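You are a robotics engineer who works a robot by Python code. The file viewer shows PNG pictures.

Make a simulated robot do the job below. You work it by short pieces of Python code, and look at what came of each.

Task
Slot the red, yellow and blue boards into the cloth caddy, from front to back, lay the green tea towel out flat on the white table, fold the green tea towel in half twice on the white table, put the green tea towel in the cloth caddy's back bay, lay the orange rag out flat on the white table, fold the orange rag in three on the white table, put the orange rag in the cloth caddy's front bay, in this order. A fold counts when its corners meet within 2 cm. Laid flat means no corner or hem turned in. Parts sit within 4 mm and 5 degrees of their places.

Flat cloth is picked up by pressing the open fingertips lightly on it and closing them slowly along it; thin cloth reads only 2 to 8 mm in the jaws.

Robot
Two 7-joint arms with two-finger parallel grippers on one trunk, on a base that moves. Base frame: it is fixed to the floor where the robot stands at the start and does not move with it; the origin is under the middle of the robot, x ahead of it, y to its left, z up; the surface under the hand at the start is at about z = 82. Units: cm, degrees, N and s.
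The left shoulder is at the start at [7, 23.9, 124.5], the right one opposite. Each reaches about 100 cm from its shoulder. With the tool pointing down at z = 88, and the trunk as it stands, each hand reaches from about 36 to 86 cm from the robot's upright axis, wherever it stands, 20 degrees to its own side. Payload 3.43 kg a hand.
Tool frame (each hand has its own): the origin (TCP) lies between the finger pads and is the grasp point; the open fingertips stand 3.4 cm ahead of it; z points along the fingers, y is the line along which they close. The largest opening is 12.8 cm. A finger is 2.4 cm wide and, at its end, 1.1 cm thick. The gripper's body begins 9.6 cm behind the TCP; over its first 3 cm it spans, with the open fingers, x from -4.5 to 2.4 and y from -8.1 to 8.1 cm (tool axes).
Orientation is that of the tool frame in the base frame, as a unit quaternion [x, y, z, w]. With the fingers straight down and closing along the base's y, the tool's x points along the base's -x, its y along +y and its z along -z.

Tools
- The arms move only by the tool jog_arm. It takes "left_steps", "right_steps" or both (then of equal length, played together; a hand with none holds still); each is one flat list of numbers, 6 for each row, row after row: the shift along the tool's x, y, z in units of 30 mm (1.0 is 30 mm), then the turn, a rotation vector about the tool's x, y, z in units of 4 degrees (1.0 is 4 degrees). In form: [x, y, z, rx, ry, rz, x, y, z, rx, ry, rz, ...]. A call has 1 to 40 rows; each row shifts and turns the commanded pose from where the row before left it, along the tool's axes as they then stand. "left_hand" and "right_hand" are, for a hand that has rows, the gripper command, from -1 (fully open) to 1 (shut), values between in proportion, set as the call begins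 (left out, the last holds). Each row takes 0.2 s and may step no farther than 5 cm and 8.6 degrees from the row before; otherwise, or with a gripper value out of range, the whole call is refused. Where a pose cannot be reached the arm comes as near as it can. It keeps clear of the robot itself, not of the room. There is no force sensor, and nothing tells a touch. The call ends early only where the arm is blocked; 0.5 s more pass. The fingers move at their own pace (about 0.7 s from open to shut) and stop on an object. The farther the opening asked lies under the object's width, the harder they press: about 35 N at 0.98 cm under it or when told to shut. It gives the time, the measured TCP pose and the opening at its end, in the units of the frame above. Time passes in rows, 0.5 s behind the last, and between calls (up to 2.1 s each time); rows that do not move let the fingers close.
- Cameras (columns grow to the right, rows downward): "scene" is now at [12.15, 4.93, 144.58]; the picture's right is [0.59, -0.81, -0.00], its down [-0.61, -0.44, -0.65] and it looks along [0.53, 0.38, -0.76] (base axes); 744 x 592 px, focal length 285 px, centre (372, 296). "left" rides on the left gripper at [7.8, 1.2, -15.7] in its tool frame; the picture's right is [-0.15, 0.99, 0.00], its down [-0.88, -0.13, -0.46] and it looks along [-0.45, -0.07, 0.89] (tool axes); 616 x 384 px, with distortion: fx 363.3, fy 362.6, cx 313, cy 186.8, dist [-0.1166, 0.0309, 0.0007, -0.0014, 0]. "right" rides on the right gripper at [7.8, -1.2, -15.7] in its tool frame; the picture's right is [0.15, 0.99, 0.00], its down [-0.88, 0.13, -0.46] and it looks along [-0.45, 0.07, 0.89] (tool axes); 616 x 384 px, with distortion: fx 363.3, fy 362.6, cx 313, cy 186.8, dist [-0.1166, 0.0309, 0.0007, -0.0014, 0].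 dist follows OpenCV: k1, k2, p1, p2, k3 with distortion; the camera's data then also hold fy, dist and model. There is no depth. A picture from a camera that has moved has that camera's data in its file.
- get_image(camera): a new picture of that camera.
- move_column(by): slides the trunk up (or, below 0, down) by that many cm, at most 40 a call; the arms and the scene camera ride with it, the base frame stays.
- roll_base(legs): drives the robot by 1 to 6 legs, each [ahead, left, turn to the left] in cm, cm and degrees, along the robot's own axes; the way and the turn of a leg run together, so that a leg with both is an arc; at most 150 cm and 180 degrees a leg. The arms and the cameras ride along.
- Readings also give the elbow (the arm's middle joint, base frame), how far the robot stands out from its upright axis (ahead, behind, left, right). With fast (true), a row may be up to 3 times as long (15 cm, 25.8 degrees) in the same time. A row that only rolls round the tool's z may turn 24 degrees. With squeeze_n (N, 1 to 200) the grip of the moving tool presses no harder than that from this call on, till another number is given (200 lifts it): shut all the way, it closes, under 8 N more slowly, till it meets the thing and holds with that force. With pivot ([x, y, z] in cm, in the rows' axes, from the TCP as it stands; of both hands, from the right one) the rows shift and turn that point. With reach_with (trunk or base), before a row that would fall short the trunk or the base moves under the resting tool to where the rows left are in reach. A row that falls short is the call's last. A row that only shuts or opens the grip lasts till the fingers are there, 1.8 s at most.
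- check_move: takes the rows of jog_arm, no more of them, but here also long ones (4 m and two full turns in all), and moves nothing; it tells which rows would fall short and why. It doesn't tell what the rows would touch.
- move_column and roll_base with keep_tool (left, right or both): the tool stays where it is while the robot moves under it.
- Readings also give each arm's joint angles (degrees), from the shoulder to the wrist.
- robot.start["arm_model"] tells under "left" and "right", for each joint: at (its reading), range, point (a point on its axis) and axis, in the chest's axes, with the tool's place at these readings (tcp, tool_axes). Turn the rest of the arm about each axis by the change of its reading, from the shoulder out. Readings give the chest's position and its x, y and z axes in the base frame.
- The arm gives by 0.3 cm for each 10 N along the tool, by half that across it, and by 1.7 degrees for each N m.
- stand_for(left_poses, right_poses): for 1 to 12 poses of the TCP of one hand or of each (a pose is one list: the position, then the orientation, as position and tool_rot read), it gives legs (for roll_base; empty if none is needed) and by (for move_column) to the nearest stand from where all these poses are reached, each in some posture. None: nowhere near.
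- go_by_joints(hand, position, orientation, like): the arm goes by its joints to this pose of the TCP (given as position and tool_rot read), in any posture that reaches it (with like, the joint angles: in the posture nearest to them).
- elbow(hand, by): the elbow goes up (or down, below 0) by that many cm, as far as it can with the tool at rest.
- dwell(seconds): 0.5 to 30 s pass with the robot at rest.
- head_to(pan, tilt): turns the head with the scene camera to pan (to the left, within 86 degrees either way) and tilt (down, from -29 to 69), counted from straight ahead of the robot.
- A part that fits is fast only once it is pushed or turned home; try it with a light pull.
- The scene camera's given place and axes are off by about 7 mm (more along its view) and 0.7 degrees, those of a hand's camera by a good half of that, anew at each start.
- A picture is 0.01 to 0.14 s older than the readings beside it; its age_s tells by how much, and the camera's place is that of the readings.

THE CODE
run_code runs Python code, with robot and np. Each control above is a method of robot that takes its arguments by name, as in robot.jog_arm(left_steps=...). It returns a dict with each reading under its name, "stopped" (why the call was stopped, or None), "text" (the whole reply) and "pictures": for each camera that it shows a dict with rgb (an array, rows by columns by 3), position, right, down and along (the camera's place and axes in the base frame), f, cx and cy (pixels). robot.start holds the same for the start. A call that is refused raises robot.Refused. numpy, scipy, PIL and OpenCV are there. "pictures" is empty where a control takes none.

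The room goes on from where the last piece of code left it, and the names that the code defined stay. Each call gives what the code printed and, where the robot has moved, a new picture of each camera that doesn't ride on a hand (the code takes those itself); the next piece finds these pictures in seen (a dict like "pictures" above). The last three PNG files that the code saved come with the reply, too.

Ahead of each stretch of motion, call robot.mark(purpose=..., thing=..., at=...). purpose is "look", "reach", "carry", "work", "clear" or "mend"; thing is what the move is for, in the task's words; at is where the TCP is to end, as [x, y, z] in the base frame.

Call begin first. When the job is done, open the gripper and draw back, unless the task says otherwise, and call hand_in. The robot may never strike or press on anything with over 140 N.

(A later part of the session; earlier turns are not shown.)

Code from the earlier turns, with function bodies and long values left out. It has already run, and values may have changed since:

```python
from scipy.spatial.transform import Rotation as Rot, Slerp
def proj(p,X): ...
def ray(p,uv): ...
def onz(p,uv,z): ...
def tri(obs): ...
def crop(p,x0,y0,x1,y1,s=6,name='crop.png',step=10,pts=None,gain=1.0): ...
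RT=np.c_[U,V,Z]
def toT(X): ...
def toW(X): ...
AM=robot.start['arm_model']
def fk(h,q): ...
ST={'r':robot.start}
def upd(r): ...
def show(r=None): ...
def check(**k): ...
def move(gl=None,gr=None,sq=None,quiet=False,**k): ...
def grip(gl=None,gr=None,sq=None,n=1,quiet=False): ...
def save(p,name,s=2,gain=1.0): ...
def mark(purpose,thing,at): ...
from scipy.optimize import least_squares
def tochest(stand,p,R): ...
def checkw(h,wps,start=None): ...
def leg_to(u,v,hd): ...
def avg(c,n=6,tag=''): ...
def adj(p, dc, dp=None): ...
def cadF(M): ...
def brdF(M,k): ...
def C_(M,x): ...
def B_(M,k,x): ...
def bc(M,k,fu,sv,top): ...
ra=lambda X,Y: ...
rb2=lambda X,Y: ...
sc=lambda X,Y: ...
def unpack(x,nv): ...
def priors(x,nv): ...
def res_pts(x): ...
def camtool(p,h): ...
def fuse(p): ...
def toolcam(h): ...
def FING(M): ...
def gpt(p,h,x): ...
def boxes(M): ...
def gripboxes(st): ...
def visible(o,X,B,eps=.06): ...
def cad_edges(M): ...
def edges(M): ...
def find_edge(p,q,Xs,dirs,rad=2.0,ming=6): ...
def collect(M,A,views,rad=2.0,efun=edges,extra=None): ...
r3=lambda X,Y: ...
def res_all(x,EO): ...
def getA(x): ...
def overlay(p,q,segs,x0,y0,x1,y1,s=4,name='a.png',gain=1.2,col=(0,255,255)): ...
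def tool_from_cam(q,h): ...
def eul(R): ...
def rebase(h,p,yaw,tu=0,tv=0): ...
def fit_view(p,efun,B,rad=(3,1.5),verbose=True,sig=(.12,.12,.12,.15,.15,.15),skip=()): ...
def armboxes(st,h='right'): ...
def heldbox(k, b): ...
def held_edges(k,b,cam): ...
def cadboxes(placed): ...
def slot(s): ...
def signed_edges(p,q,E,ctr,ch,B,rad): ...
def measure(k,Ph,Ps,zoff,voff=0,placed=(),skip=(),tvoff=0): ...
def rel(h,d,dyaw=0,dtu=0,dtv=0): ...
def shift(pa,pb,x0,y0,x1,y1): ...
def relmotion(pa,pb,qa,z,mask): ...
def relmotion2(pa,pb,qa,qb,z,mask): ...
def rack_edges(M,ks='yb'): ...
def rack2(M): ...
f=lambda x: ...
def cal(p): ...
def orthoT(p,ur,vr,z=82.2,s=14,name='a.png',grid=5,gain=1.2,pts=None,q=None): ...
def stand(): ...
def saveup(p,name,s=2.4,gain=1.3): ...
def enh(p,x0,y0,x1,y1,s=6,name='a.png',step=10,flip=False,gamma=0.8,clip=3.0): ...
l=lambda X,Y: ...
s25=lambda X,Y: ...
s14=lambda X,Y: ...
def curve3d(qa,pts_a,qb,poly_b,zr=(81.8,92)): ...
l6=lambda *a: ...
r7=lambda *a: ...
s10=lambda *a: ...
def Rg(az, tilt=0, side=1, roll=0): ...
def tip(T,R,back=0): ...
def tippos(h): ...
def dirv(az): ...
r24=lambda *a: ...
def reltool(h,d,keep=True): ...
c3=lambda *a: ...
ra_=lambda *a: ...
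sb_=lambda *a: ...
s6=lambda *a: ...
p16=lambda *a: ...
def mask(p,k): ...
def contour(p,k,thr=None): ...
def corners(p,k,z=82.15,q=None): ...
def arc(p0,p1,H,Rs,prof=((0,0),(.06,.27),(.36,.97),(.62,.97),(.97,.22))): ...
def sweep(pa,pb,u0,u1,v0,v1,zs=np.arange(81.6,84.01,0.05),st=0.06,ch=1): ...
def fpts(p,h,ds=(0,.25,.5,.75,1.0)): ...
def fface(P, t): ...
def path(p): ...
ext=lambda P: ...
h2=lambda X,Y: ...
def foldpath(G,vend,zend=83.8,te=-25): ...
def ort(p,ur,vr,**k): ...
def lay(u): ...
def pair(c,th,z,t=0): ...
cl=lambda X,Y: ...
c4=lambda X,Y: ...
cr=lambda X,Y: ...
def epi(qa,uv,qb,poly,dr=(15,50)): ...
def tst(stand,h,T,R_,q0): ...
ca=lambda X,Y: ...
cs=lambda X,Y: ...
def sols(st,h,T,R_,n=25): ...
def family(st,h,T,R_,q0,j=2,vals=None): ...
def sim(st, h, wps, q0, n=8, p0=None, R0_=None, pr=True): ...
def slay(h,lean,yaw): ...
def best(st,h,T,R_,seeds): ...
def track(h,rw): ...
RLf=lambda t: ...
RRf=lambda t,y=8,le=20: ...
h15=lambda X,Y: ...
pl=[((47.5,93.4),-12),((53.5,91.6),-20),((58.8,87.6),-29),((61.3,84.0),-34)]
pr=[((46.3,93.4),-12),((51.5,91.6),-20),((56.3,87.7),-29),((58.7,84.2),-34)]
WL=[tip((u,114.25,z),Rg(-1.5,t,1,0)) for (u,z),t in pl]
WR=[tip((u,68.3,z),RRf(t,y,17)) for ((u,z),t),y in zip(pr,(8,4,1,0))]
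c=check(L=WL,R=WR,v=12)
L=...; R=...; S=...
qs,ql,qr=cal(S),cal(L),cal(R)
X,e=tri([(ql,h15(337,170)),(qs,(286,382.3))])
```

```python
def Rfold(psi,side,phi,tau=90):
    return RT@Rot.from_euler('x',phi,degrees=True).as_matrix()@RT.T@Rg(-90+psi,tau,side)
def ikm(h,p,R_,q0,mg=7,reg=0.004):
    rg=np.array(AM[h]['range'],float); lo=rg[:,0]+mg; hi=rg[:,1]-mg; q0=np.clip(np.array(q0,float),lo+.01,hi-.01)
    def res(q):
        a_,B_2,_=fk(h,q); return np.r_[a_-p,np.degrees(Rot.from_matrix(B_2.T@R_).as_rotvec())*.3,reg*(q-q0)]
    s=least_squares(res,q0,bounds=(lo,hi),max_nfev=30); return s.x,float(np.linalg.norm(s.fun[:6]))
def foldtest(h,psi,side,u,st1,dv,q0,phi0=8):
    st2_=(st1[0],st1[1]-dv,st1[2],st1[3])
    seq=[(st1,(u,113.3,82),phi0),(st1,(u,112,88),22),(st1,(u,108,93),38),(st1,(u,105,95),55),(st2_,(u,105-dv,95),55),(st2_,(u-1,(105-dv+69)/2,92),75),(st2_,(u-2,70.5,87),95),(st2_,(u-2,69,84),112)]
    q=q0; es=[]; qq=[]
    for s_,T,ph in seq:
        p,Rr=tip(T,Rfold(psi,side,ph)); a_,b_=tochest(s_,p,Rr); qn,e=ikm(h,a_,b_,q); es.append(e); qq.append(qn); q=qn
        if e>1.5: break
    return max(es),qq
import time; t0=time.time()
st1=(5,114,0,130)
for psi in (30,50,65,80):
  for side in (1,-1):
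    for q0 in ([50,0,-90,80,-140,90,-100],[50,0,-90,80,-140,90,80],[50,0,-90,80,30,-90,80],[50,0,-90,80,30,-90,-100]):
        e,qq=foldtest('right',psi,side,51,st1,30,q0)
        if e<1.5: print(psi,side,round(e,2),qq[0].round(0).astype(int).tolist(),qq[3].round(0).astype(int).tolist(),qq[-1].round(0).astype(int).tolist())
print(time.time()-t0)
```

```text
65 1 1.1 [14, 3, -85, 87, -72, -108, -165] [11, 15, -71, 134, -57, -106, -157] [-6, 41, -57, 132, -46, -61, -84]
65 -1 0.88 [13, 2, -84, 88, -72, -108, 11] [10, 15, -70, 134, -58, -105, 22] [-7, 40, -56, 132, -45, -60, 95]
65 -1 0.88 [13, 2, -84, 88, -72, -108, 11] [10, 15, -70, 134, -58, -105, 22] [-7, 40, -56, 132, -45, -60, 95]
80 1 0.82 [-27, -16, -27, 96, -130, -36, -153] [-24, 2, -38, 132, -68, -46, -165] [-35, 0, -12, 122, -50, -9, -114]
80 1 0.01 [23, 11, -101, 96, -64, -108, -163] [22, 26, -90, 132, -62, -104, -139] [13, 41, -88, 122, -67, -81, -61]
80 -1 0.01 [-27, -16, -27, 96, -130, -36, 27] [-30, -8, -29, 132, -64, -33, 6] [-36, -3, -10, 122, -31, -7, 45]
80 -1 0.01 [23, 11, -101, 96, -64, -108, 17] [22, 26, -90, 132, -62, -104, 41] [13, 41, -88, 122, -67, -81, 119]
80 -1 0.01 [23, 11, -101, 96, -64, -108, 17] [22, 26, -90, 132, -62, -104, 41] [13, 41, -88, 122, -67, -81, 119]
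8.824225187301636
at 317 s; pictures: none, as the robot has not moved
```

```python
def foldtest(h,psi,side,u,st1,dv,q0,phi0=8,phiE=112):
    st2_=(st1[0],st1[1]-dv,st1[2],st1[3])
    seq=[(st1,(u,113.3,82),phi0),(st1,(u,112,88),(phi0+50)/2),(st1,(u,108,93),50),(st1,(u,105,95),65),(st2_,(u,105-dv,95),65),(st2_,(u-1,(105-dv+69)/2,92),82),(st2_,(u-2,70.5,87),98),(st2_,(u-2,69,84),phiE)]
    q=q0; es=[]; qq=[]
    for s_,T,ph in seq:
        p,Rr=tip(T,Rfold(psi,side,ph)); a_,b_=tochest(s_,p,Rr); qn,e=ikm(h,a_,b_,q); es.append(e); qq.append(qn); q=qn
        if e>1.5: break
    return np.round(es,1).tolist(),qq
for st1,dv in (((8,114,0,130),32),((12,114,0,128),32),((12,118,0,128),36),((4,114,0,124),32)):
  print(st1,dv)
  for psi in (-5,5):
    es,qq=foldtest('left',psi,1,61.8,st1,dv,[40,25,-65,80,110,-52,-160],phi0=10)
    print('  L',psi,es,qq[0].round(0).astype(int).tolist(),qq[-1].round(0).astype(int).tolist())
  for psi in (25,45,65,78):
    for ph in (15,30):
        es,qq=foldtest('right',psi,-1,51.5,st1,dv,[40,0,-100,90,-20,-108,40],phi0=ph)
        print('  R',psi,ph,es,qq[0].round(0).astype(int).tolist(),qq[-1].round(0).astype(int).tolist())
```

```text
(8, 114, 0, 130) 32
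  L -5 [3.1] [17, 13, -18, 82, 90, -79, -165] [17, 13, -18, 82, 90, -79, -165]
  L 5 [2.3] [12, 16, -19, 88, 90, -67, -165] [12, 16, -19, 88, 90, -67, -165]
  R 25 15 [3.9] [1, -16, -55, 80, -84, -108, 10] [1, -16, -55, 80, -84, -108, 10]
  R 25 30 [3.0] [0, -16, -53, 89, -75, -108, 13] [0, -16, -53, 89, -75, -108, 13]
  R 45 15 [0.0, 0.0, 0.0, 0.7, 0.7, 3.8] [2, -11, -63, 81, -83, -108, 11] [-6, -3, -44, 137, -49, -100, 18]
  R 45 30 [0.0, 0.0, 0.0, 0.7, 0.7, 3.8] [2, -9, -64, 92, -73, -108, 17] [-6, -3, -44, 137, -49, -100, 18]
  R 65 15 [0.0, 0.0, 0.0, 0.7, 0.7, 1.8] [10, 3, -84, 93, -73, -108, 15] [3, 24, -70, 137, -56, -93, 55]
  R 65 30 [0.0, 0.0, 0.0, 0.7, 0.7, 1.8] [12, 5, -84, 99, -67, -108, 26] [4, 24, -71, 137, -56, -94, 55]
  R 78 15 [0.0, 0.0, 0.0, 0.0, 0.0, 0.0, 0.0, 0.0] [19, 10, -98, 98, -68, -108, 21] [10, 39, -88, 124, -68, -82, 116]
  R 78 30 [0.0, 0.0, 0.0, 0.0, 0.0, 0.0, 0.0, 0.0] [20, 11, -99, 101, -64, -108, 35] [11, 39, -90, 124, -68, -83, 116]
(12, 114, 0, 128) 32
  L -5 [2.0] [12, 13, -14, 89, 90, -82, -165] [12, 13, -14, 89, 90, -82, -165]
  L 5 [1.4, 0.0, 0.0, 0.0, 0.0, 0.0, 0.0, 0.0] [7, 16, -17, 96, 90, -69, -165] [68, -14, -95, 78, 65, -108, -88]
  R 25 15 [4.0] [-5, -16, -56, 86, -90, -108, 7] [-5, -16, -56, 86, -90, -108, 7]
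  R 25 30 [3.2] [-6, -16, -55, 96, -81, -108, 10] [-6, -16, -55, 96, -81, -108, 10]
  R 45 15 [0.0, 0.0, 0.0, 2.5] [-4, -11, -64, 87, -89, -108, 8] [-6, -11, -54, 137, -70, -108, 0]
  R 45 30 [0.0, 0.0, 0.0, 2.5] [-3, -9, -65, 98, -80, -108, 13] [-6, -11, -54, 137, -70, -108, 0]
  R 65 15 [0.0, 0.0, 0.0, 2.4] [5, 3, -83, 98, -79, -108, 10] [3, 12, -75, 137, -71, -105, 28]
  R 65 30 [0.0, 0.0, 0.0, 2.4] [6, 5, -83, 104, -74, -108, 21] [3, 12, -76, 137, -71, -106, 28]
  R 78 15 [0.0, 0.0, 0.0, 1.0, 1.0, 0.8, 0.0, 0.0] [13, 11, -96, 103, -75, -108, 15] [8, 39, -92, 128, -72, -86, 113]
  R 78 30 [0.0, 0.0, 0.0, 1.0, 1.0, 0.8, 0.0, 0.0] [14, 12, -97, 106, -72, -108, 29] [8, 39, -93, 128, -72, -87, 113]
(12, 118, 0, 128) 36
  L -5 [1.7] [13, 12, -20, 88, 90, -77, -165] [13, 12, -20, 88, 90, -77, -165]
  L 5 [1.1, 0.0, 0.0, 0.0, 0.0, 0.0, 0.0, 0.0] [8, 16, -24, 95, 90, -63, -165] [68, -14, -95, 78, 65, -108, -88]
  R 25 15 [2.2] [-6, -16, -51, 88, -92, -108, 6] [-6, -16, -51, 88, -92, -108, 6]
  R 25 30 [1.6] [-7, -16, -51, 98, -83, -108, 7] [-7, -16, -51, 98, -83, -108, 7]
  R 45 15 [0.0, 0.0, 0.0, 4.3] [-4, -6, -64, 94, -87, -108, 6] [-6, -8, -52, 137, -71, -108, 1]
  R 45 30 [0.0, 0.0, 0.0, 4.3] [-4, -4, -64, 104, -78, -108, 12] [-6, -8, -52, 137, -71, -108, 1]
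  R 65 15 [0.0, 0.0, 0.2, 3.8] [5, 9, -83, 103, -79, -108, 11] [2, 18, -75, 137, -73, -104, 32]
  R 65 30 [0.0, 0.0, 0.2, 3.8] [6, 10, -83, 109, -73, -108, 22] [3, 18, -76, 137, -73, -105, 33]
  R 78 15 [0.0, 0.0, 0.0, 2.1] [14, 16, -97, 107, -75, -108, 16] [13, 29, -92, 137, -75, -104, 48]
  R 78 30 [0.0, 0.0, 0.0, 2.1] [15, 17, -97, 110, -72, -108, 30] [15, 29, -93, 137, -75, -106, 48]
(4, 114, 0, 124) 32
  L -5 [1.7] [23, 10, -13, 79, 90, -86, -165] [23, 10, -13, 79, 90, -86, -165]
  L 5 [0.8, 0.0, 0.0, 0.0, 0.0, 0.0, 0.0, 0.0] [17, 12, -14, 86, 91, -74, -165] [72, -15, -90, 66, 64, -108, -101]
  R 25 15 [4.4] [6, -16, -55, 85, -85, -108, 1] [6, -16, -55, 85, -85, -108, 1]
  R 25 30 [4.0] [5, -16, -53, 95, -75, -108, 5] [5, -16, -53, 95, -75, -108, 5]
  R 45 15 [0.0, 0.0, 0.0, 1.0, 1.0, 4.2] [6, -12, -62, 88, -83, -108, 2] [3, -16, -35, 137, -50, -108, 1]
  R 45 30 [0.0, 0.0, 0.0, 1.0, 1.0, 4.2] [6, -11, -61, 97, -74, -108, 7] [3, -16, -35, 137, -50, -108, 1]
  R 65 15 [0.0, 0.0, 0.0, 2.2] [15, 3, -81, 100, -71, -108, 6] [12, 8, -64, 137, -58, -107, 20]
  R 65 30 [0.0, 0.0, 0.0, 2.2] [15, 4, -80, 106, -65, -108, 17] [12, 8, -64, 137, -58, -107, 20]
  R 78 15 [0.0, 0.0, 0.0, 1.4, 1.4, 1.6] [24, 11, -95, 106, -65, -108, 13] [18, 29, -82, 137, -60, -97, 63]
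  R 78 30 [0.0, 0.0, 0.0, 1.4, 1.4, 1.6] [24, 12, -95, 109, -62, -108, 27] [19, 29, -83, 137, -60, -98, 63]
at 317 s; pictures: none, as the robot has not moved
```

```python
for st1,dv in (((8,114,0,130),32),((8,112,0,130),30),((6,112,0,132),30),((8,110,0,132),28)):
  print(st1,dv)
  for psi in (0,15):
    es,qq=foldtest('left',psi,-1,61.8,st1,dv,[40,25,-65,80,110,-52,10],phi0=5)
    print('  L',psi,es,qq[0].round(0).astype(int).tolist(),qq[3].round(0).astype(int).tolist(),qq[-1].round(0).astype(int).tolist())
  for psi in (72,80):
        es,qq=foldtest('right',psi,-1,52.5,st1,dv,[40,0,-100,90,-20,-108,40],phi0=5)
        print('  R',psi,es,qq[0].round(0).astype(int).tolist(),qq[3].round(0).astype(int).tolist(),qq[-1].round(0).astype(int).tolist())
```

```text
(8, 114, 0, 130) 32
  L 0 [0.0, 0.0, 0.0, 0.0, 0.0, 0.0, 0.0, 0.0] [24, 26, -46, 73, 129, -60, -13] [60, 17, -67, 104, 70, -84, 78] [65, -15, -91, 64, 63, -107, 80]
  L 15 [0.0, 0.0, 0.0, 0.0, 0.0, 0.0, 0.0, 0.0] [14, 27, -40, 85, 124, -42, -11] [43, 10, -52, 115, 42, -99, 75] [64, -13, -95, 77, 50, -108, 88]
  R 72 [0.0, 0.0, 0.0, 0.0, 0.0, 0.2, 0.0, 0.0] [16, 7, -92, 92, -71, -108, 10] [13, 22, -78, 137, -59, -102, 39] [2, 40, -74, 128, -60, -71, 108]
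  R 80 [0.0, 0.0, 0.0, 0.0, 0.0, 0.0, 0.0, 0.0] [21, 11, -101, 96, -67, -108, 13] [20, 26, -90, 134, -63, -102, 50] [12, 38, -89, 122, -69, -83, 117]
(8, 112, 0, 130) 30
  L 0 [0.0, 0.0, 0.0, 0.0, 0.0, 0.0, 0.0, 0.0] [24, 27, -45, 72, 130, -61, -14] [60, 19, -67, 105, 71, -83, 77] [65, -15, -91, 64, 63, -107, 80]
  L 15 [0.0, 0.0, 0.0, 0.0, 0.0, 0.0, 0.0, 0.0] [13, 29, -39, 85, 125, -44, -12] [43, 13, -52, 117, 43, -98, 75] [64, -13, -95, 77, 50, -108, 88]
  R 72 [0.0, 0.0, 0.0, 0.0, 0.0, 0.0, 0.0, 0.0] [15, 4, -92, 89, -71, -108, 10] [13, 19, -78, 135, -60, -102, 38] [2, 39, -74, 128, -60, -71, 107]
  R 80 [0.0, 0.0, 0.0, 0.0, 0.0, 0.0, 0.0, 0.0] [21, 8, -100, 94, -67, -108, 13] [20, 23, -90, 132, -63, -103, 48] [12, 38, -89, 122, -69, -83, 117]
(6, 112, 0, 132) 30
  L 0 [0.0, 0.0, 0.0, 0.0, 0.0, 0.0, 0.0, 0.3] [26, 24, -45, 64, 130, -65, -18] [60, 19, -68, 101, 70, -81, 73] [64, -16, -90, 59, 60, -104, 76]
  L 15 [0.0, 0.0, 0.0, 0.0, 0.0, 0.0, 0.0, 0.0] [15, 26, -39, 78, 127, -47, -15] [43, 13, -53, 112, 43, -94, 72] [59, -14, -90, 72, 42, -108, 81]
  R 72 [0.0, 0.0, 0.0, 0.0, 0.0, 0.0, 0.0, 0.0] [18, 3, -94, 84, -67, -108, 15] [16, 20, -79, 131, -56, -101, 43] [5, 39, -75, 123, -59, -70, 111]
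  R 80 [0.0, 0.0, 0.0, 0.0, 0.0, 0.0, 0.0, 0.0] [24, 7, -103, 89, -62, -108, 18] [23, 24, -91, 128, -60, -102, 54] [15, 37, -90, 117, -67, -82, 121]
(8, 110, 0, 132) 28
  L 0 [0.0, 0.0, 0.0, 0.0, 0.0, 0.0, 0.0, 0.0] [24, 27, -44, 68, 131, -65, -18] [57, 22, -66, 106, 70, -83, 74] [63, -16, -90, 62, 60, -106, 79]
  L 15 [0.0, 0.0, 0.0, 0.0, 0.0, 0.0, 0.0, 0.0] [13, 29, -37, 81, 128, -47, -16] [40, 15, -51, 117, 43, -96, 73] [60, -13, -93, 75, 46, -108, 85]
  R 72 [0.0, 0.0, 0.0, 0.0, 0.0, 0.0, 0.0, 0.0] [16, 1, -93, 83, -70, -108, 14] [13, 17, -81, 130, -60, -102, 41] [3, 39, -76, 124, -62, -71, 111]
  R 80 [0.0, 0.0, 0.0, 0.0, 0.0, 0.0, 0.0, 0.0] [21, 5, -102, 88, -65, -108, 17] [20, 21, -91, 127, -63, -103, 51] [13, 37, -91, 118, -69, -84, 121]
at 317 s; pictures: none, as the robot has not moved
```

```python
WL=[tip((62.2,114.25,84.4),Rg(-1.5,-34)),tip((65.0,114.25,86.8),Rg(-1.5,-30)),tip((66.0,113,97),Rg(10,-10,1,-15))]
WR=[tip((59.6,68.3,84.6),RRf(-34,0,17)),tip((62.4,68.3,87.0),RRf(-30,0,15)),tip((61,72,98),RRf(-10,15,5))]
c=check(L=WL,R=WR,v=10)
if 'short' not in c['text']:
    mark('clear','green tea towel',(66,113,100))
    move(L=WL,R=WR,gl=3.2,gr=3.2,v=11,acc=14)
    S=avg('scene',3); L=avg('left',2); R=avg('right',2)
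    crop(S,260,310,470,410,s=5,name='s.png',gain=1.6); save(L,'l.png',1.5,1.2); save(R,'r.png',1.5,1.2)
```

```text
10 rows: every row is in reach
left T [ 66.37 113.57 100.24] yaw,tu,tv [-79.52 -16.59   7.02] grip 3.22 q [80.5, 40.7, -109.9, 82.5, 105.2, -57.5, -43.3] elb [ 45.1  139.41 138.45]
right T [ 61.63  72.53 101.15] yaw,tu,tv [104.64  -7.03   8.32] grip 3.18 q [76.0, 28.7, -100.8, 90.7, -98.8, 82.9, 138.1] elb [ 47.37  48.18 135.07]
t 321.1 base T [ 3.71 90.25] -1.1 chest [  4.13  90.41 145.15] stopped None
at 321 s; pictures: scene, s.png, l.png, r.png
```

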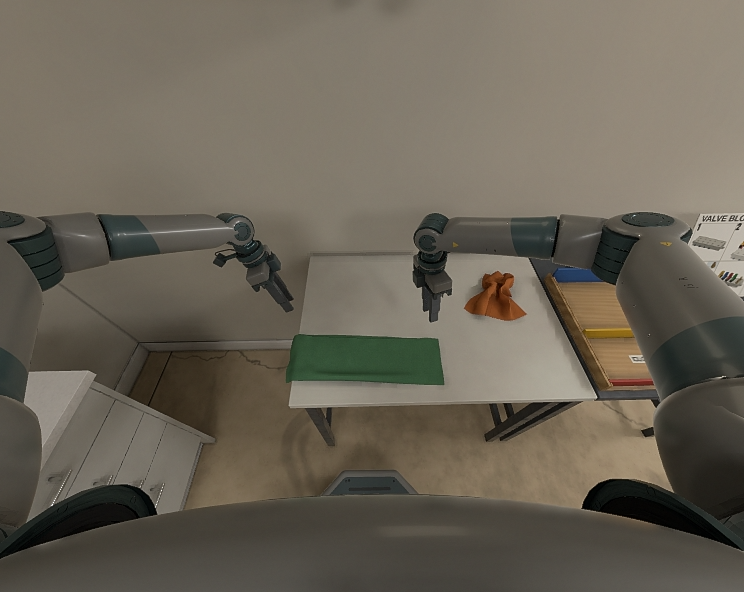

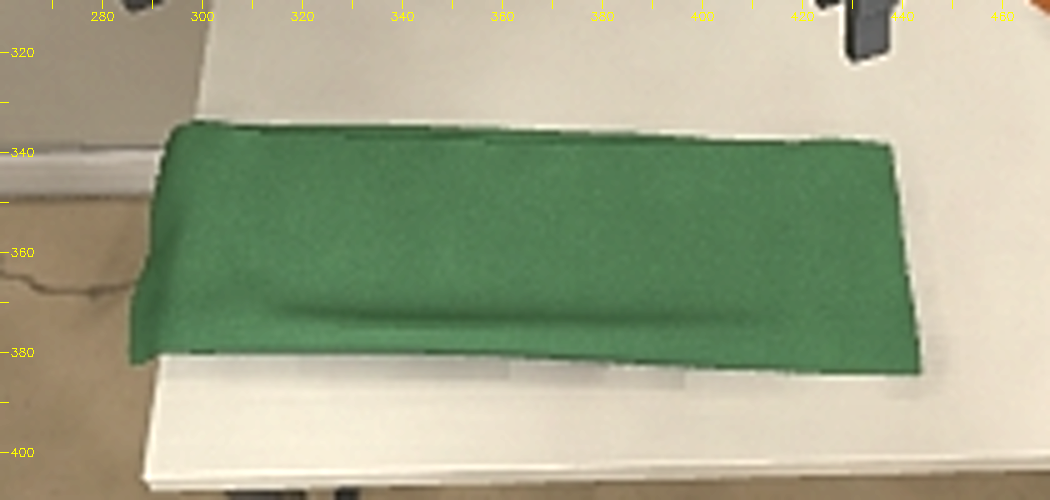

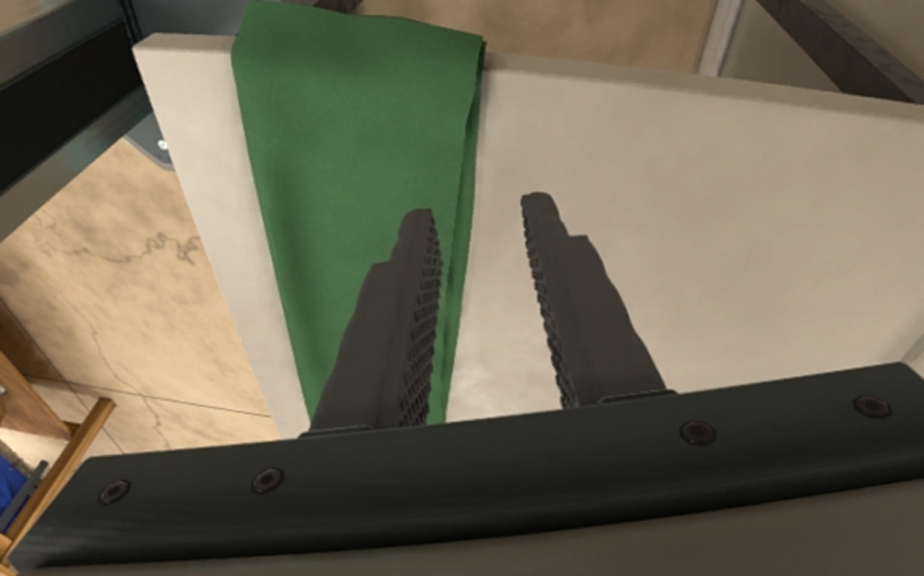

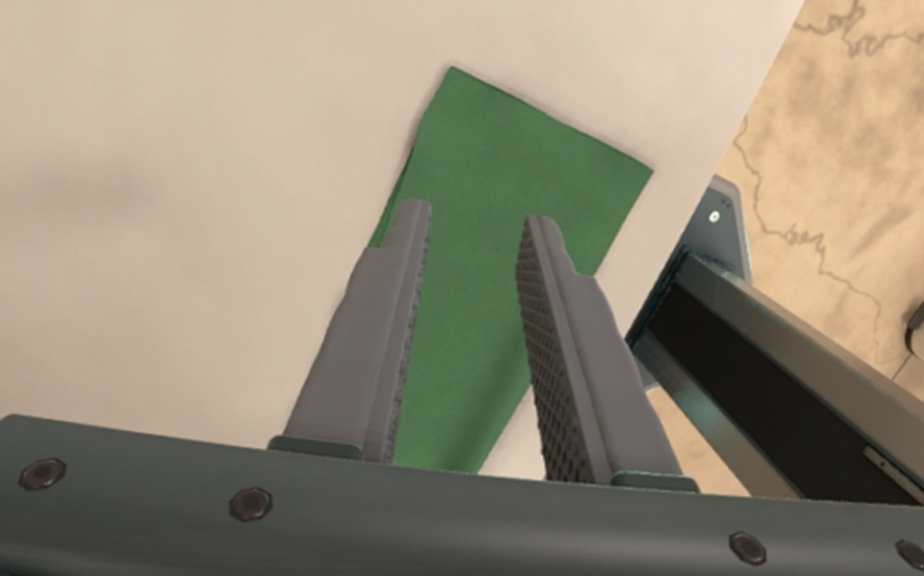

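```python
Lf1=L; Sf1=S
mark('reach','left end of the folded green tea towel',(58,118,82))
upd(robot.roll_base(legs=[leg_to(8.0,109.5,0)])); show()
RS=Rfold(78,-1,5); LS=Rfold(8,-1,6)
dz=ST['r']['chest position'][2]-131
p,_=tip((41.5,116.8,82+dz),RS)
print(p,dz)
WL=[tip((60.6,121.0,82+dz),LS)]
c=check(L=WL,v=22,w=39)
```

```text
left T [ 70.07 135.28 100.1 ] yaw,tu,tv [-78.25 -16.82   6.83] grip 3.22 q [80.4, 40.8, -109.9, 82.5, 105.2, -57.5, -43.3] elb [ 48.24 160.12 138.31]
right T [ 66.23  93.85 101.12] yaw,tu,tv [106.13  -7.3    8.22] grip 3.18 q [76.0, 28.7, -100.8, 90.7, -98.8, 82.9, 138.1] elb [ 52.96  68.96 135.21]
t 323.2 base T [  7.78 110.26] 0.4 chest [  8.46 110.49 145.2 ] stopped None
[ 38.22 117.49  96.26] 14.199999999999989
16 rows: every row is in reach
at 323 s; pictures: scene
```

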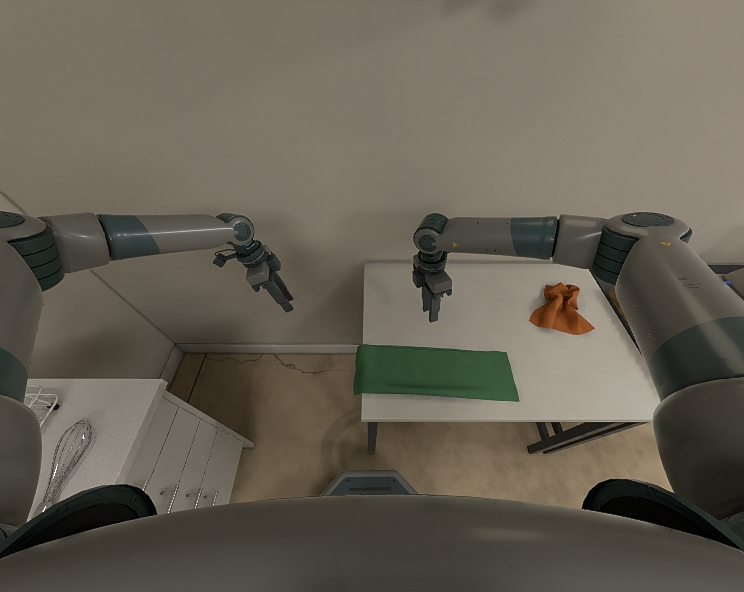

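```python
WL=[tip((60.8,122.0,82+dz),LS)]
move(L=WL,gl=7.0,v=22,w=39,quiet=True)
p,_=tip((50.5,121.0,82+dz),RS)
print(tst(stand(),'right',(50.5,121.0,82+dz),RS,[21,5,-102,88,-65,-108,17]))
try:
    r=upd(robot.go_by_joints(hand='right',position=toW(p).tolist(),orientation=Rot.from_matrix(RS).as_quat().tolist(),like=[21,5,-102,88,-65,-108,17])); print(r['text'][:300])
except robot.Refused as ex: print('refused',ex)
show()
```

```text
([19.0, -6.0, -101.0, 78.0, -65.0, -111.0, 15.0], 0.0)
t: 333.1
left_position: [38.34, 133.3, 96.7]
left_tool_rot: [-0.108, 0.735, -0.66, 0.111]
left_grip_width: 7.01
left_joint angles: [25.2, 42.4, -58.2, 77.8, 151.8, -52.3, -28.8]
left_elbow: [2.43, 163.77, 115.59]
right_position: [26.02, 127.86, 96.29]
right_tool_rot: [-0.472, 0.535, -0.482, 0.509]
r
left T [ 60.25 124.93  96.7 ] yaw,tu,tv [ 53.02 -79.86 -53.78] grip 7.01 q [25.2, 42.4, -58.2, 77.8, 151.8, -52.3, -28.8] elb [ 29.99 161.02 115.59]
right T [ 47.19 121.65  96.29] yaw,tu,tv [ 84.65 -11.72 -88.97] grip 3.18 q [15.4, -5.1, -96.4, 78.8, -70.8, -106.4, 13.3] elb [ 25.65  93.5  104.12]
t 333.1 base T [  7.77 110.24] 0.4 chest [  8.18 110.54 145.27] stopped None
at 333 s; pictures: scene
```

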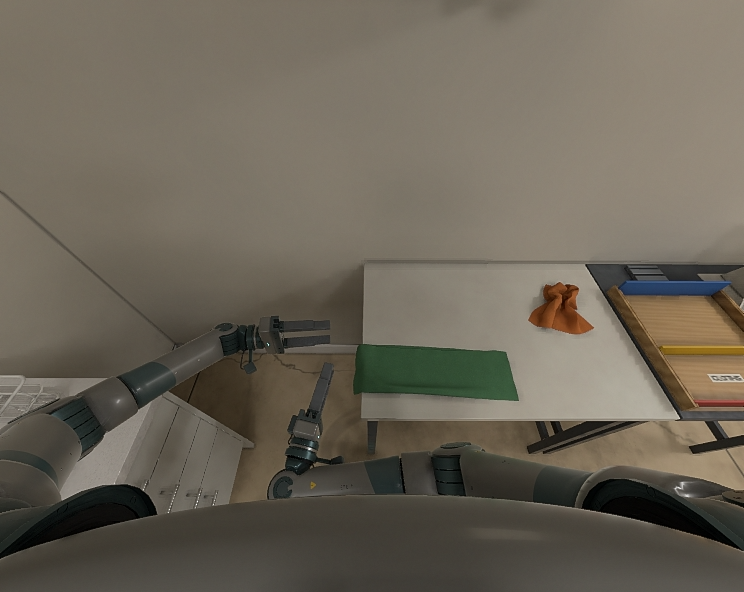

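```python
S=avg('scene',2); qs=cal(S); qo=cal(Sf1)
X,e=tri([(qs,(165,379.5)),(qo,(95,372))]); print('counter corner',toT(X),e)
print([toT(x).round(1) for x in onz(qs,[(165,380),(135,440),(105,490),(90,425),(55,400)],toT(X)[2])])
crop(S,0,330,260,520,s=4,name='s.png',gain=1.5)
```

```text
counter corner [ 51.1  168.72  85.98] [0.03, 0.03]
[array([ 50.9, 168.7,  86. ]), array([ 35.4, 169.5,  86. ]), array([ 25. , 171.1,  86. ]), array([ 39. , 182.8,  86. ]), array([ 45.4, 195.9,  86. ])]
at 333 s; pictures: s.png
```

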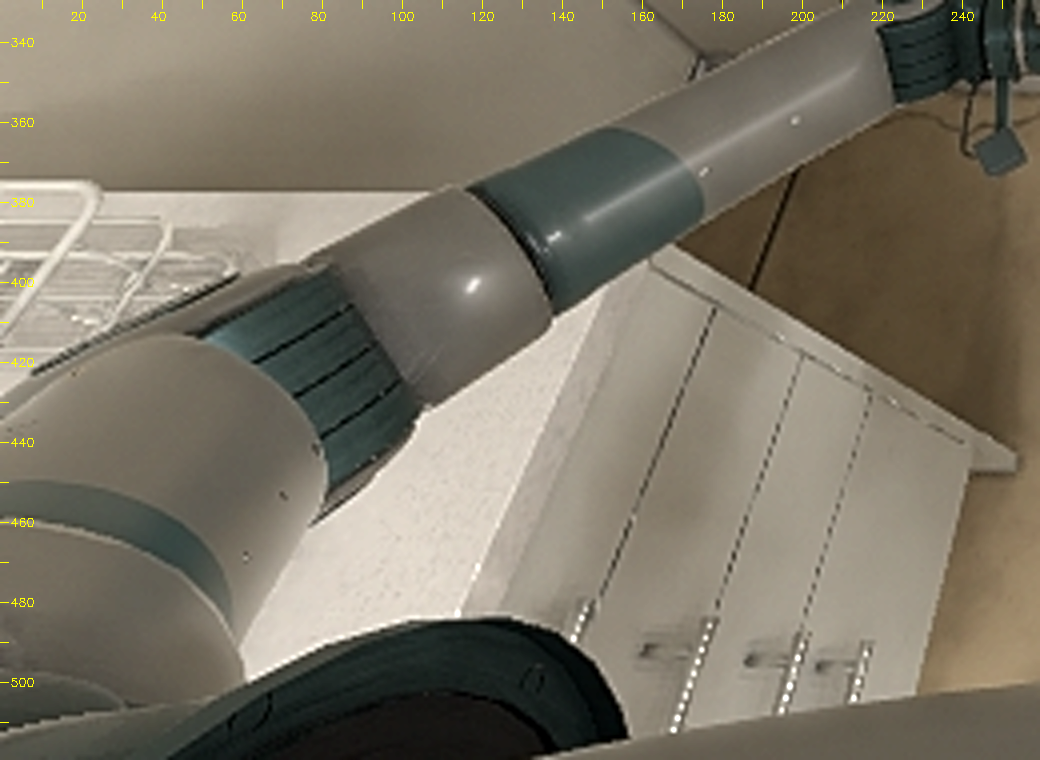

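```python
upd(robot.move_column(by=-14.0)); show()
S=avg('scene',3); L=avg('left',3); R=avg('right',3)
crop(S,300,310,420,430,s=7,name='s.png',gain=1.6); save(L,'l.png',2,1.2); save(R,'r.png',2,1.2)
print(tippos('left'),tippos('right'))
```

```text
left T [ 60.21 124.96  82.64] yaw,tu,tv [ 53.02 -79.86 -53.78] grip 7.01 q [24.7, 42.2, -57.1, 77.9, 150.7, -52.5, -28.1] elb [ 29.93 161.04 101.62]
right T [ 47.12 121.63  82.36] yaw,tu,tv [ 84.67 -11.84 -89.08] grip 3.18 q [15.8, -5.1, -96.9, 79.1, -70.4, -107.0, 13.2] elb [25.89 93.46 90.2 ]
t 335.4 base T [  7.77 110.24] 0.4 chest [  8.1  110.35 131.22] stopped None
[ 60.68 121.66  82.29] [ 50.4  120.94  82.31]
at 335 s; pictures: scene, s.png, l.png, r.png
```

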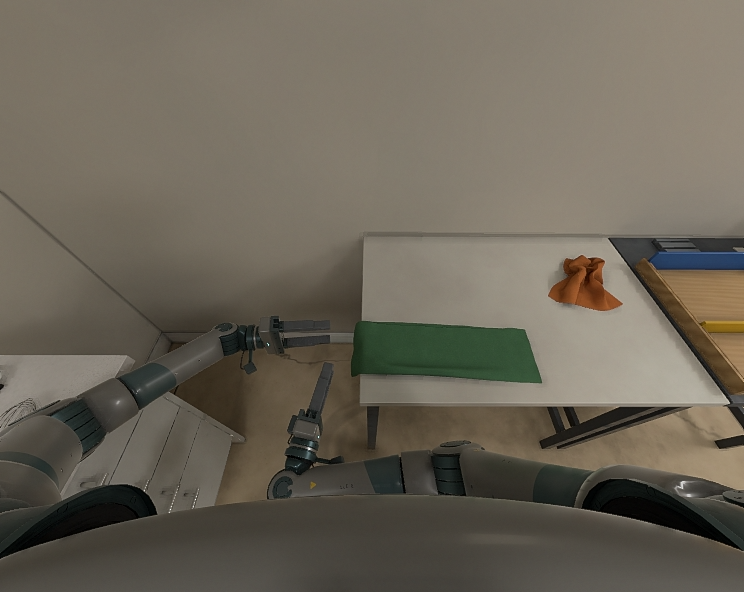

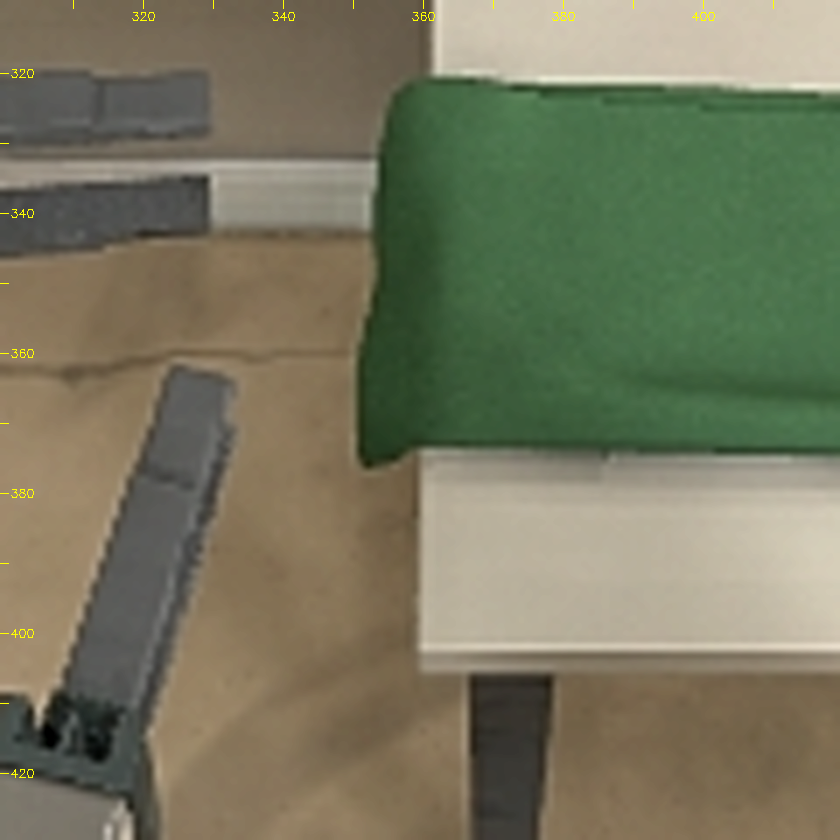

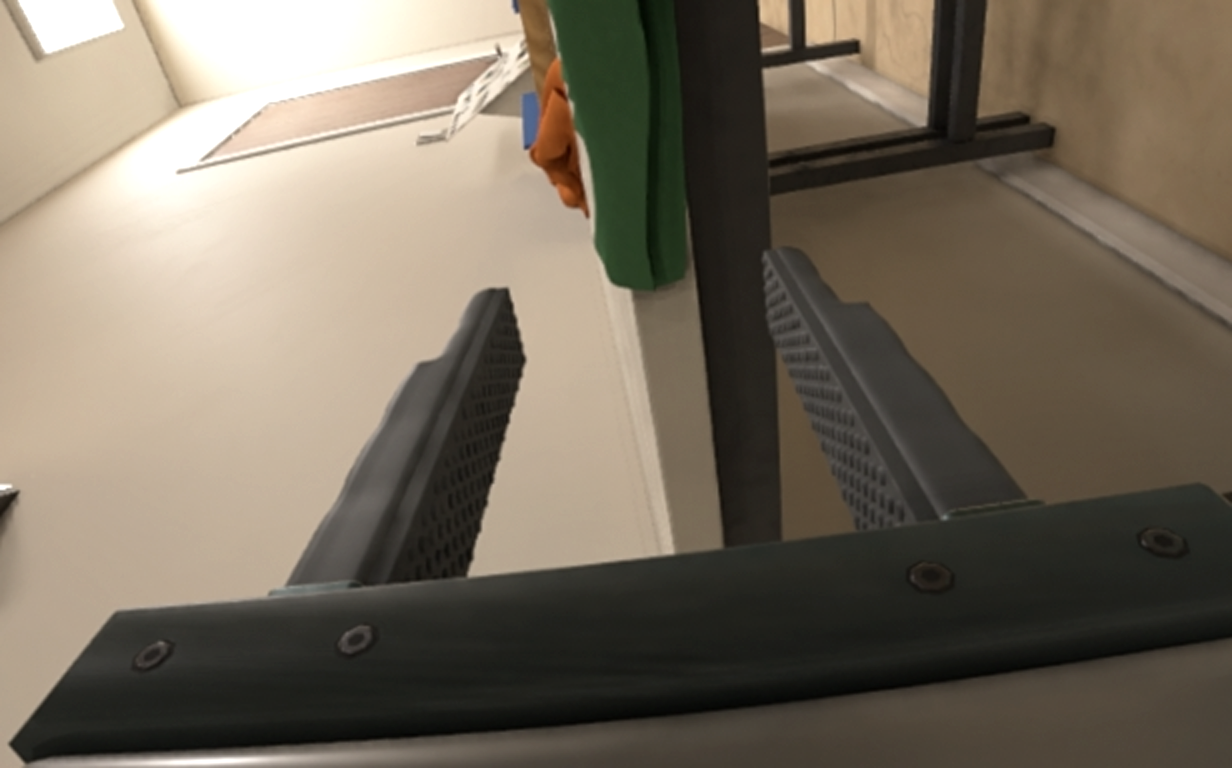

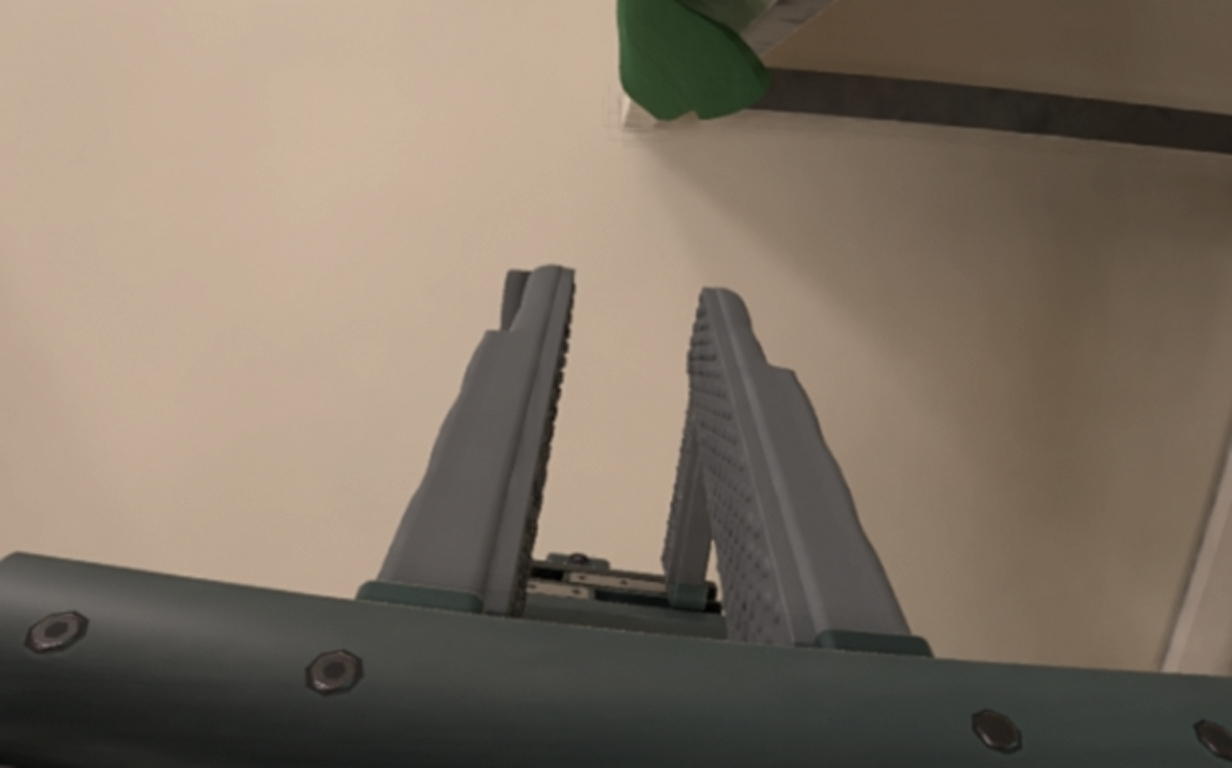

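```python
qs,ql,qr,qf=cal(S),cal(L),cal(R),cal(Lf1)
for nm,obs in (('top far',[(ql,h2(653,290)),(qr,h2(661,121))]),('top far2',[(ql,h2(653,290)),(qf,h15(482,37))]),('bot far',[(ql,h2(686,277)),(qr,h2(700,120))]),('bot far2',[(ql,h2(686,277)),(qf,h15(486,41))]),
   ('crease',[(qs,(351.5,376)),(qr,h2(772,88))]),('crease2',[(qf,h15(249,1)),(qr,h2(772,88))])):
    X,e=tri(obs); print(nm,toT(X).round(2),e)
print('edge scene',[toT(x).round(2) for x in onz(qs,[(359.3,402.3),(359.6,380),(361,315),(363,240)],82.0)])
print('edge left f',[toT(x).round(2) for x in onz(qf,[h15(135,47),h15(228,55),h15(490,72),h15(800,100)],82.0)])
enh(R,290,0,420,80,s=8,name='r.png',gamma=0.6); enh(L,270,0,400,170,s=6,name='l.png',gamma=0.6)
```

```text
top far [ 63.96 114.98  81.11] [0.13, 0.13]
top far2 [ 64.26 114.4   81.19] [0.03, 0.03]
bot far [ 63.74 114.84  79.61] [0.28, 0.28]
bot far2 [ 64.37 113.67  79.73] [0.03, 0.03]
crease [ 49.13 115.12  79.4 ] [0.01, 0.01]
crease2 [ 49.3  115.11  79.36] [0.01, 0.01]
edge scene [array([ 41.59, 112.85,  82.  ]), array([ 47.06, 112.9 ,  82.  ]), array([ 66.55, 112.92,  82.  ]), array([ 98.92, 112.82,  82.  ])]
edge left f [array([ 42.12, 112.85,  82.  ]), array([ 48.55, 112.59,  82.  ]), array([ 64.88, 112.65,  82.  ]), array([ 82.94, 113.09,  82.  ])]
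at 335 s; pictures: r.png, l.png
```

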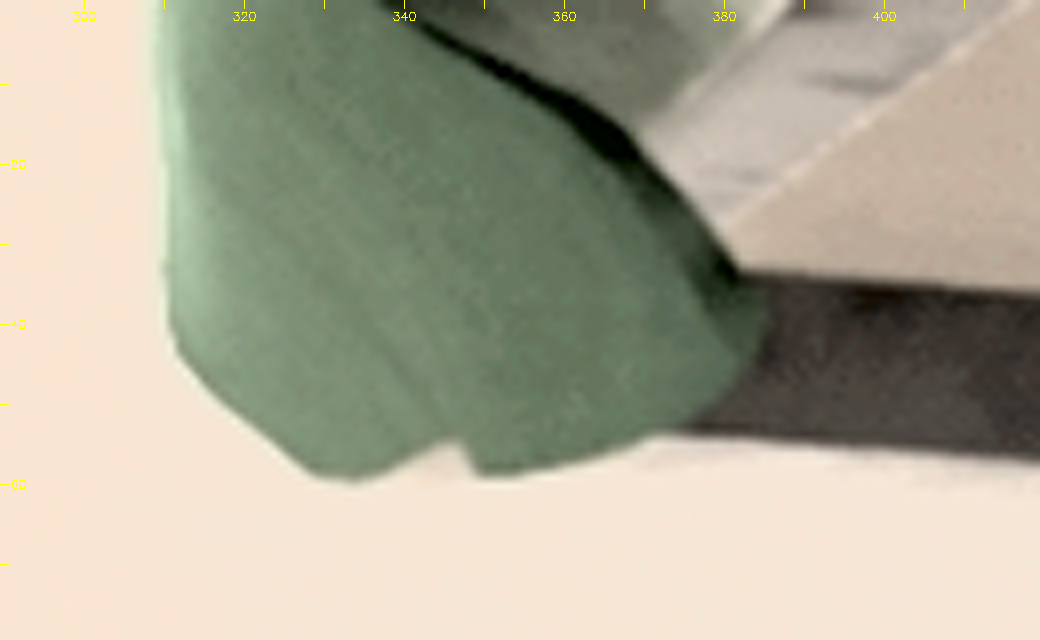

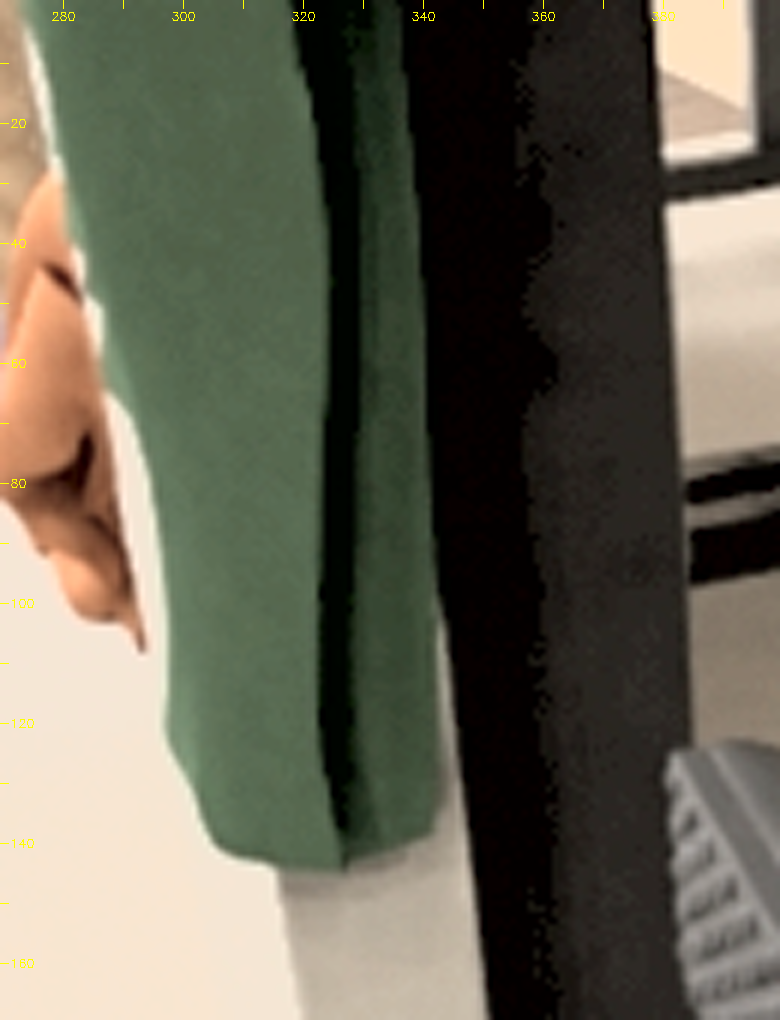

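```python
bot=[(341.5,138),(343,125),(342.5,100),(340.5,60),(337,10),(336,0)]; top=[(327.5,144),(323,120),(323,80),(324.5,45),(319,5)]
for uv in ((332,59.5),(340,56.5),(350,58.7),(360,57),(370,53.5)):
    print(uv,'top',epi(qr,uv,ql,top,dr=(15,50)),'bot',epi(qr,uv,ql,bot,dr=(15,50)))
enh(Lf1,150,0,345,70,s=6,name='l.png',gamma=0.55)
# where would the bottom hem project in the earlier view, for assumed v?
for uv in bot[:5]:
    r=ray(ql,np.array([uv]))[0]; o=toT(ql['position']); rT=toT(r)
    print(uv,[(v,(o+rT*(v-o[1])/rT[1])[[0,2]].round(1).tolist(),proj(qf,toW(o+rT*(v-o[1])/rT[1])[None])[0].round(0).tolist()) for v in (113.5,114.3,115)])
```

```text
(332, 59.5) top [ 60.68 115.16  81.07   0.16] bot [ 63.67 114.94  80.86  11.17]
(340, 56.5) top [ 58.23 115.1   80.68   0.13] bot [ 63.84 114.64  80.17   2.81]
(350, 58.7) top [ 54.24 115.51  80.43   0.04] bot [ 60.99 114.99  79.64   0.26]
(360, 57) top [ 53.91 115.4   79.88   8.71] bot [ 57.17 115.13  79.41   0.11]
(370, 53.5) top [ 53.9  115.16  79.3   17.46] bot [ 53.95 115.16  79.29   0.09]
(341.5, 138) [(113.5, [64.4, 79.8], [325.0, 29.0]), (114.3, [64.0, 79.9], [320.0, 20.0]), (115, [63.6, 80.0], [316.0, 13.0])]
(343, 125) [(113.5, [63.3, 79.6], [313.0, 27.0]), (114.3, [62.9, 79.7], [309.0, 19.0]), (115, [62.6, 79.8], [305.0, 11.0])]
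(342.5, 100) [(113.5, [61.2, 79.4], [291.0, 25.0]), (114.3, [60.9, 79.5], [287.0, 16.0]), (115, [60.6, 79.6], [283.0, 9.0])]
(340.5, 60) [(113.5, [58.2, 79.2], [259.0, 22.0]), (114.3, [57.9, 79.3], [256.0, 14.0]), (115, [57.7, 79.4], [253.0, 6.0])]
(337, 10) [(113.5, [54.7, 79.0], [224.0, 19.0]), (114.3, [54.6, 79.2], [222.0, 11.0]), (115, [54.5, 79.3], [219.0, 4.0])]
at 335 s; pictures: l.png
```

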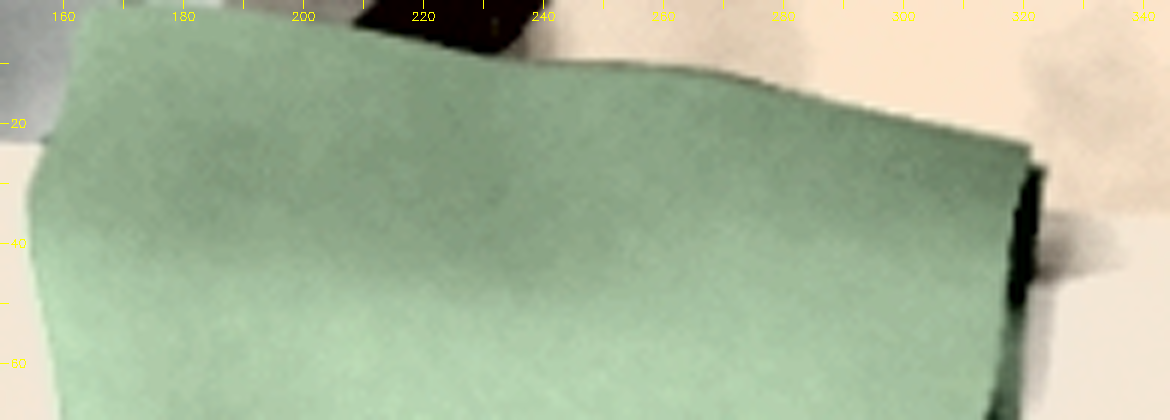

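```python
RS=Rfold(83,-1,2); LS=Rfold(6,-1,2)
WL=[tip((61.4,117,82.15),LS),tip((61.6,113.35,82.15),LS)]
WR=[tip((53.0,118.2,82.1),RS),tip((53.5,115.0,82.1),RS)]
c=check(L=WL,R=WR,v=8)
if 'short' not in c['text']:
    grip(gr=7.2,quiet=True) if False else None
    move(L=WL,R=WR,gr=7.2,gl=7.0,v=7,acc=14,pre=0)
    S=avg('scene',3); L=avg('left',3); R=avg('right',3)
    crop(S,320,310,400,410,s=8,name='s.png',gain=1.6); save(L,'l.png',2,1.2); save(R,'r.png',2,1.2)
    print(tippos('left'),tippos('right'))
```

```text
7 rows: every row is in reach
left T [ 61.32 116.64  82.09] yaw,tu,tv [ 70.55 -83.64 -70.48] grip 7.01 q [21.8, 30.0, -48.3, 73.5, 139.2, -55.5, -21.8] elb [ 30.74 153.34  96.35]
right T [ 50.51 115.36  81.91] yaw,tu,tv [ 88.32  -7.06 -89.46] grip 7.19 q [14.4, 5.9, -90.9, 88.6, -74.4, -96.4, 9.2] elb [25.57 84.96 89.7 ]
t 337.9 base T [  7.77 110.24] 0.4 chest [  8.05 110.37 131.12] stopped None
[ 61.67 113.31  81.97] [ 53.83 114.95  81.88]
at 338 s; pictures: scene, s.png, l.png, r.png
```

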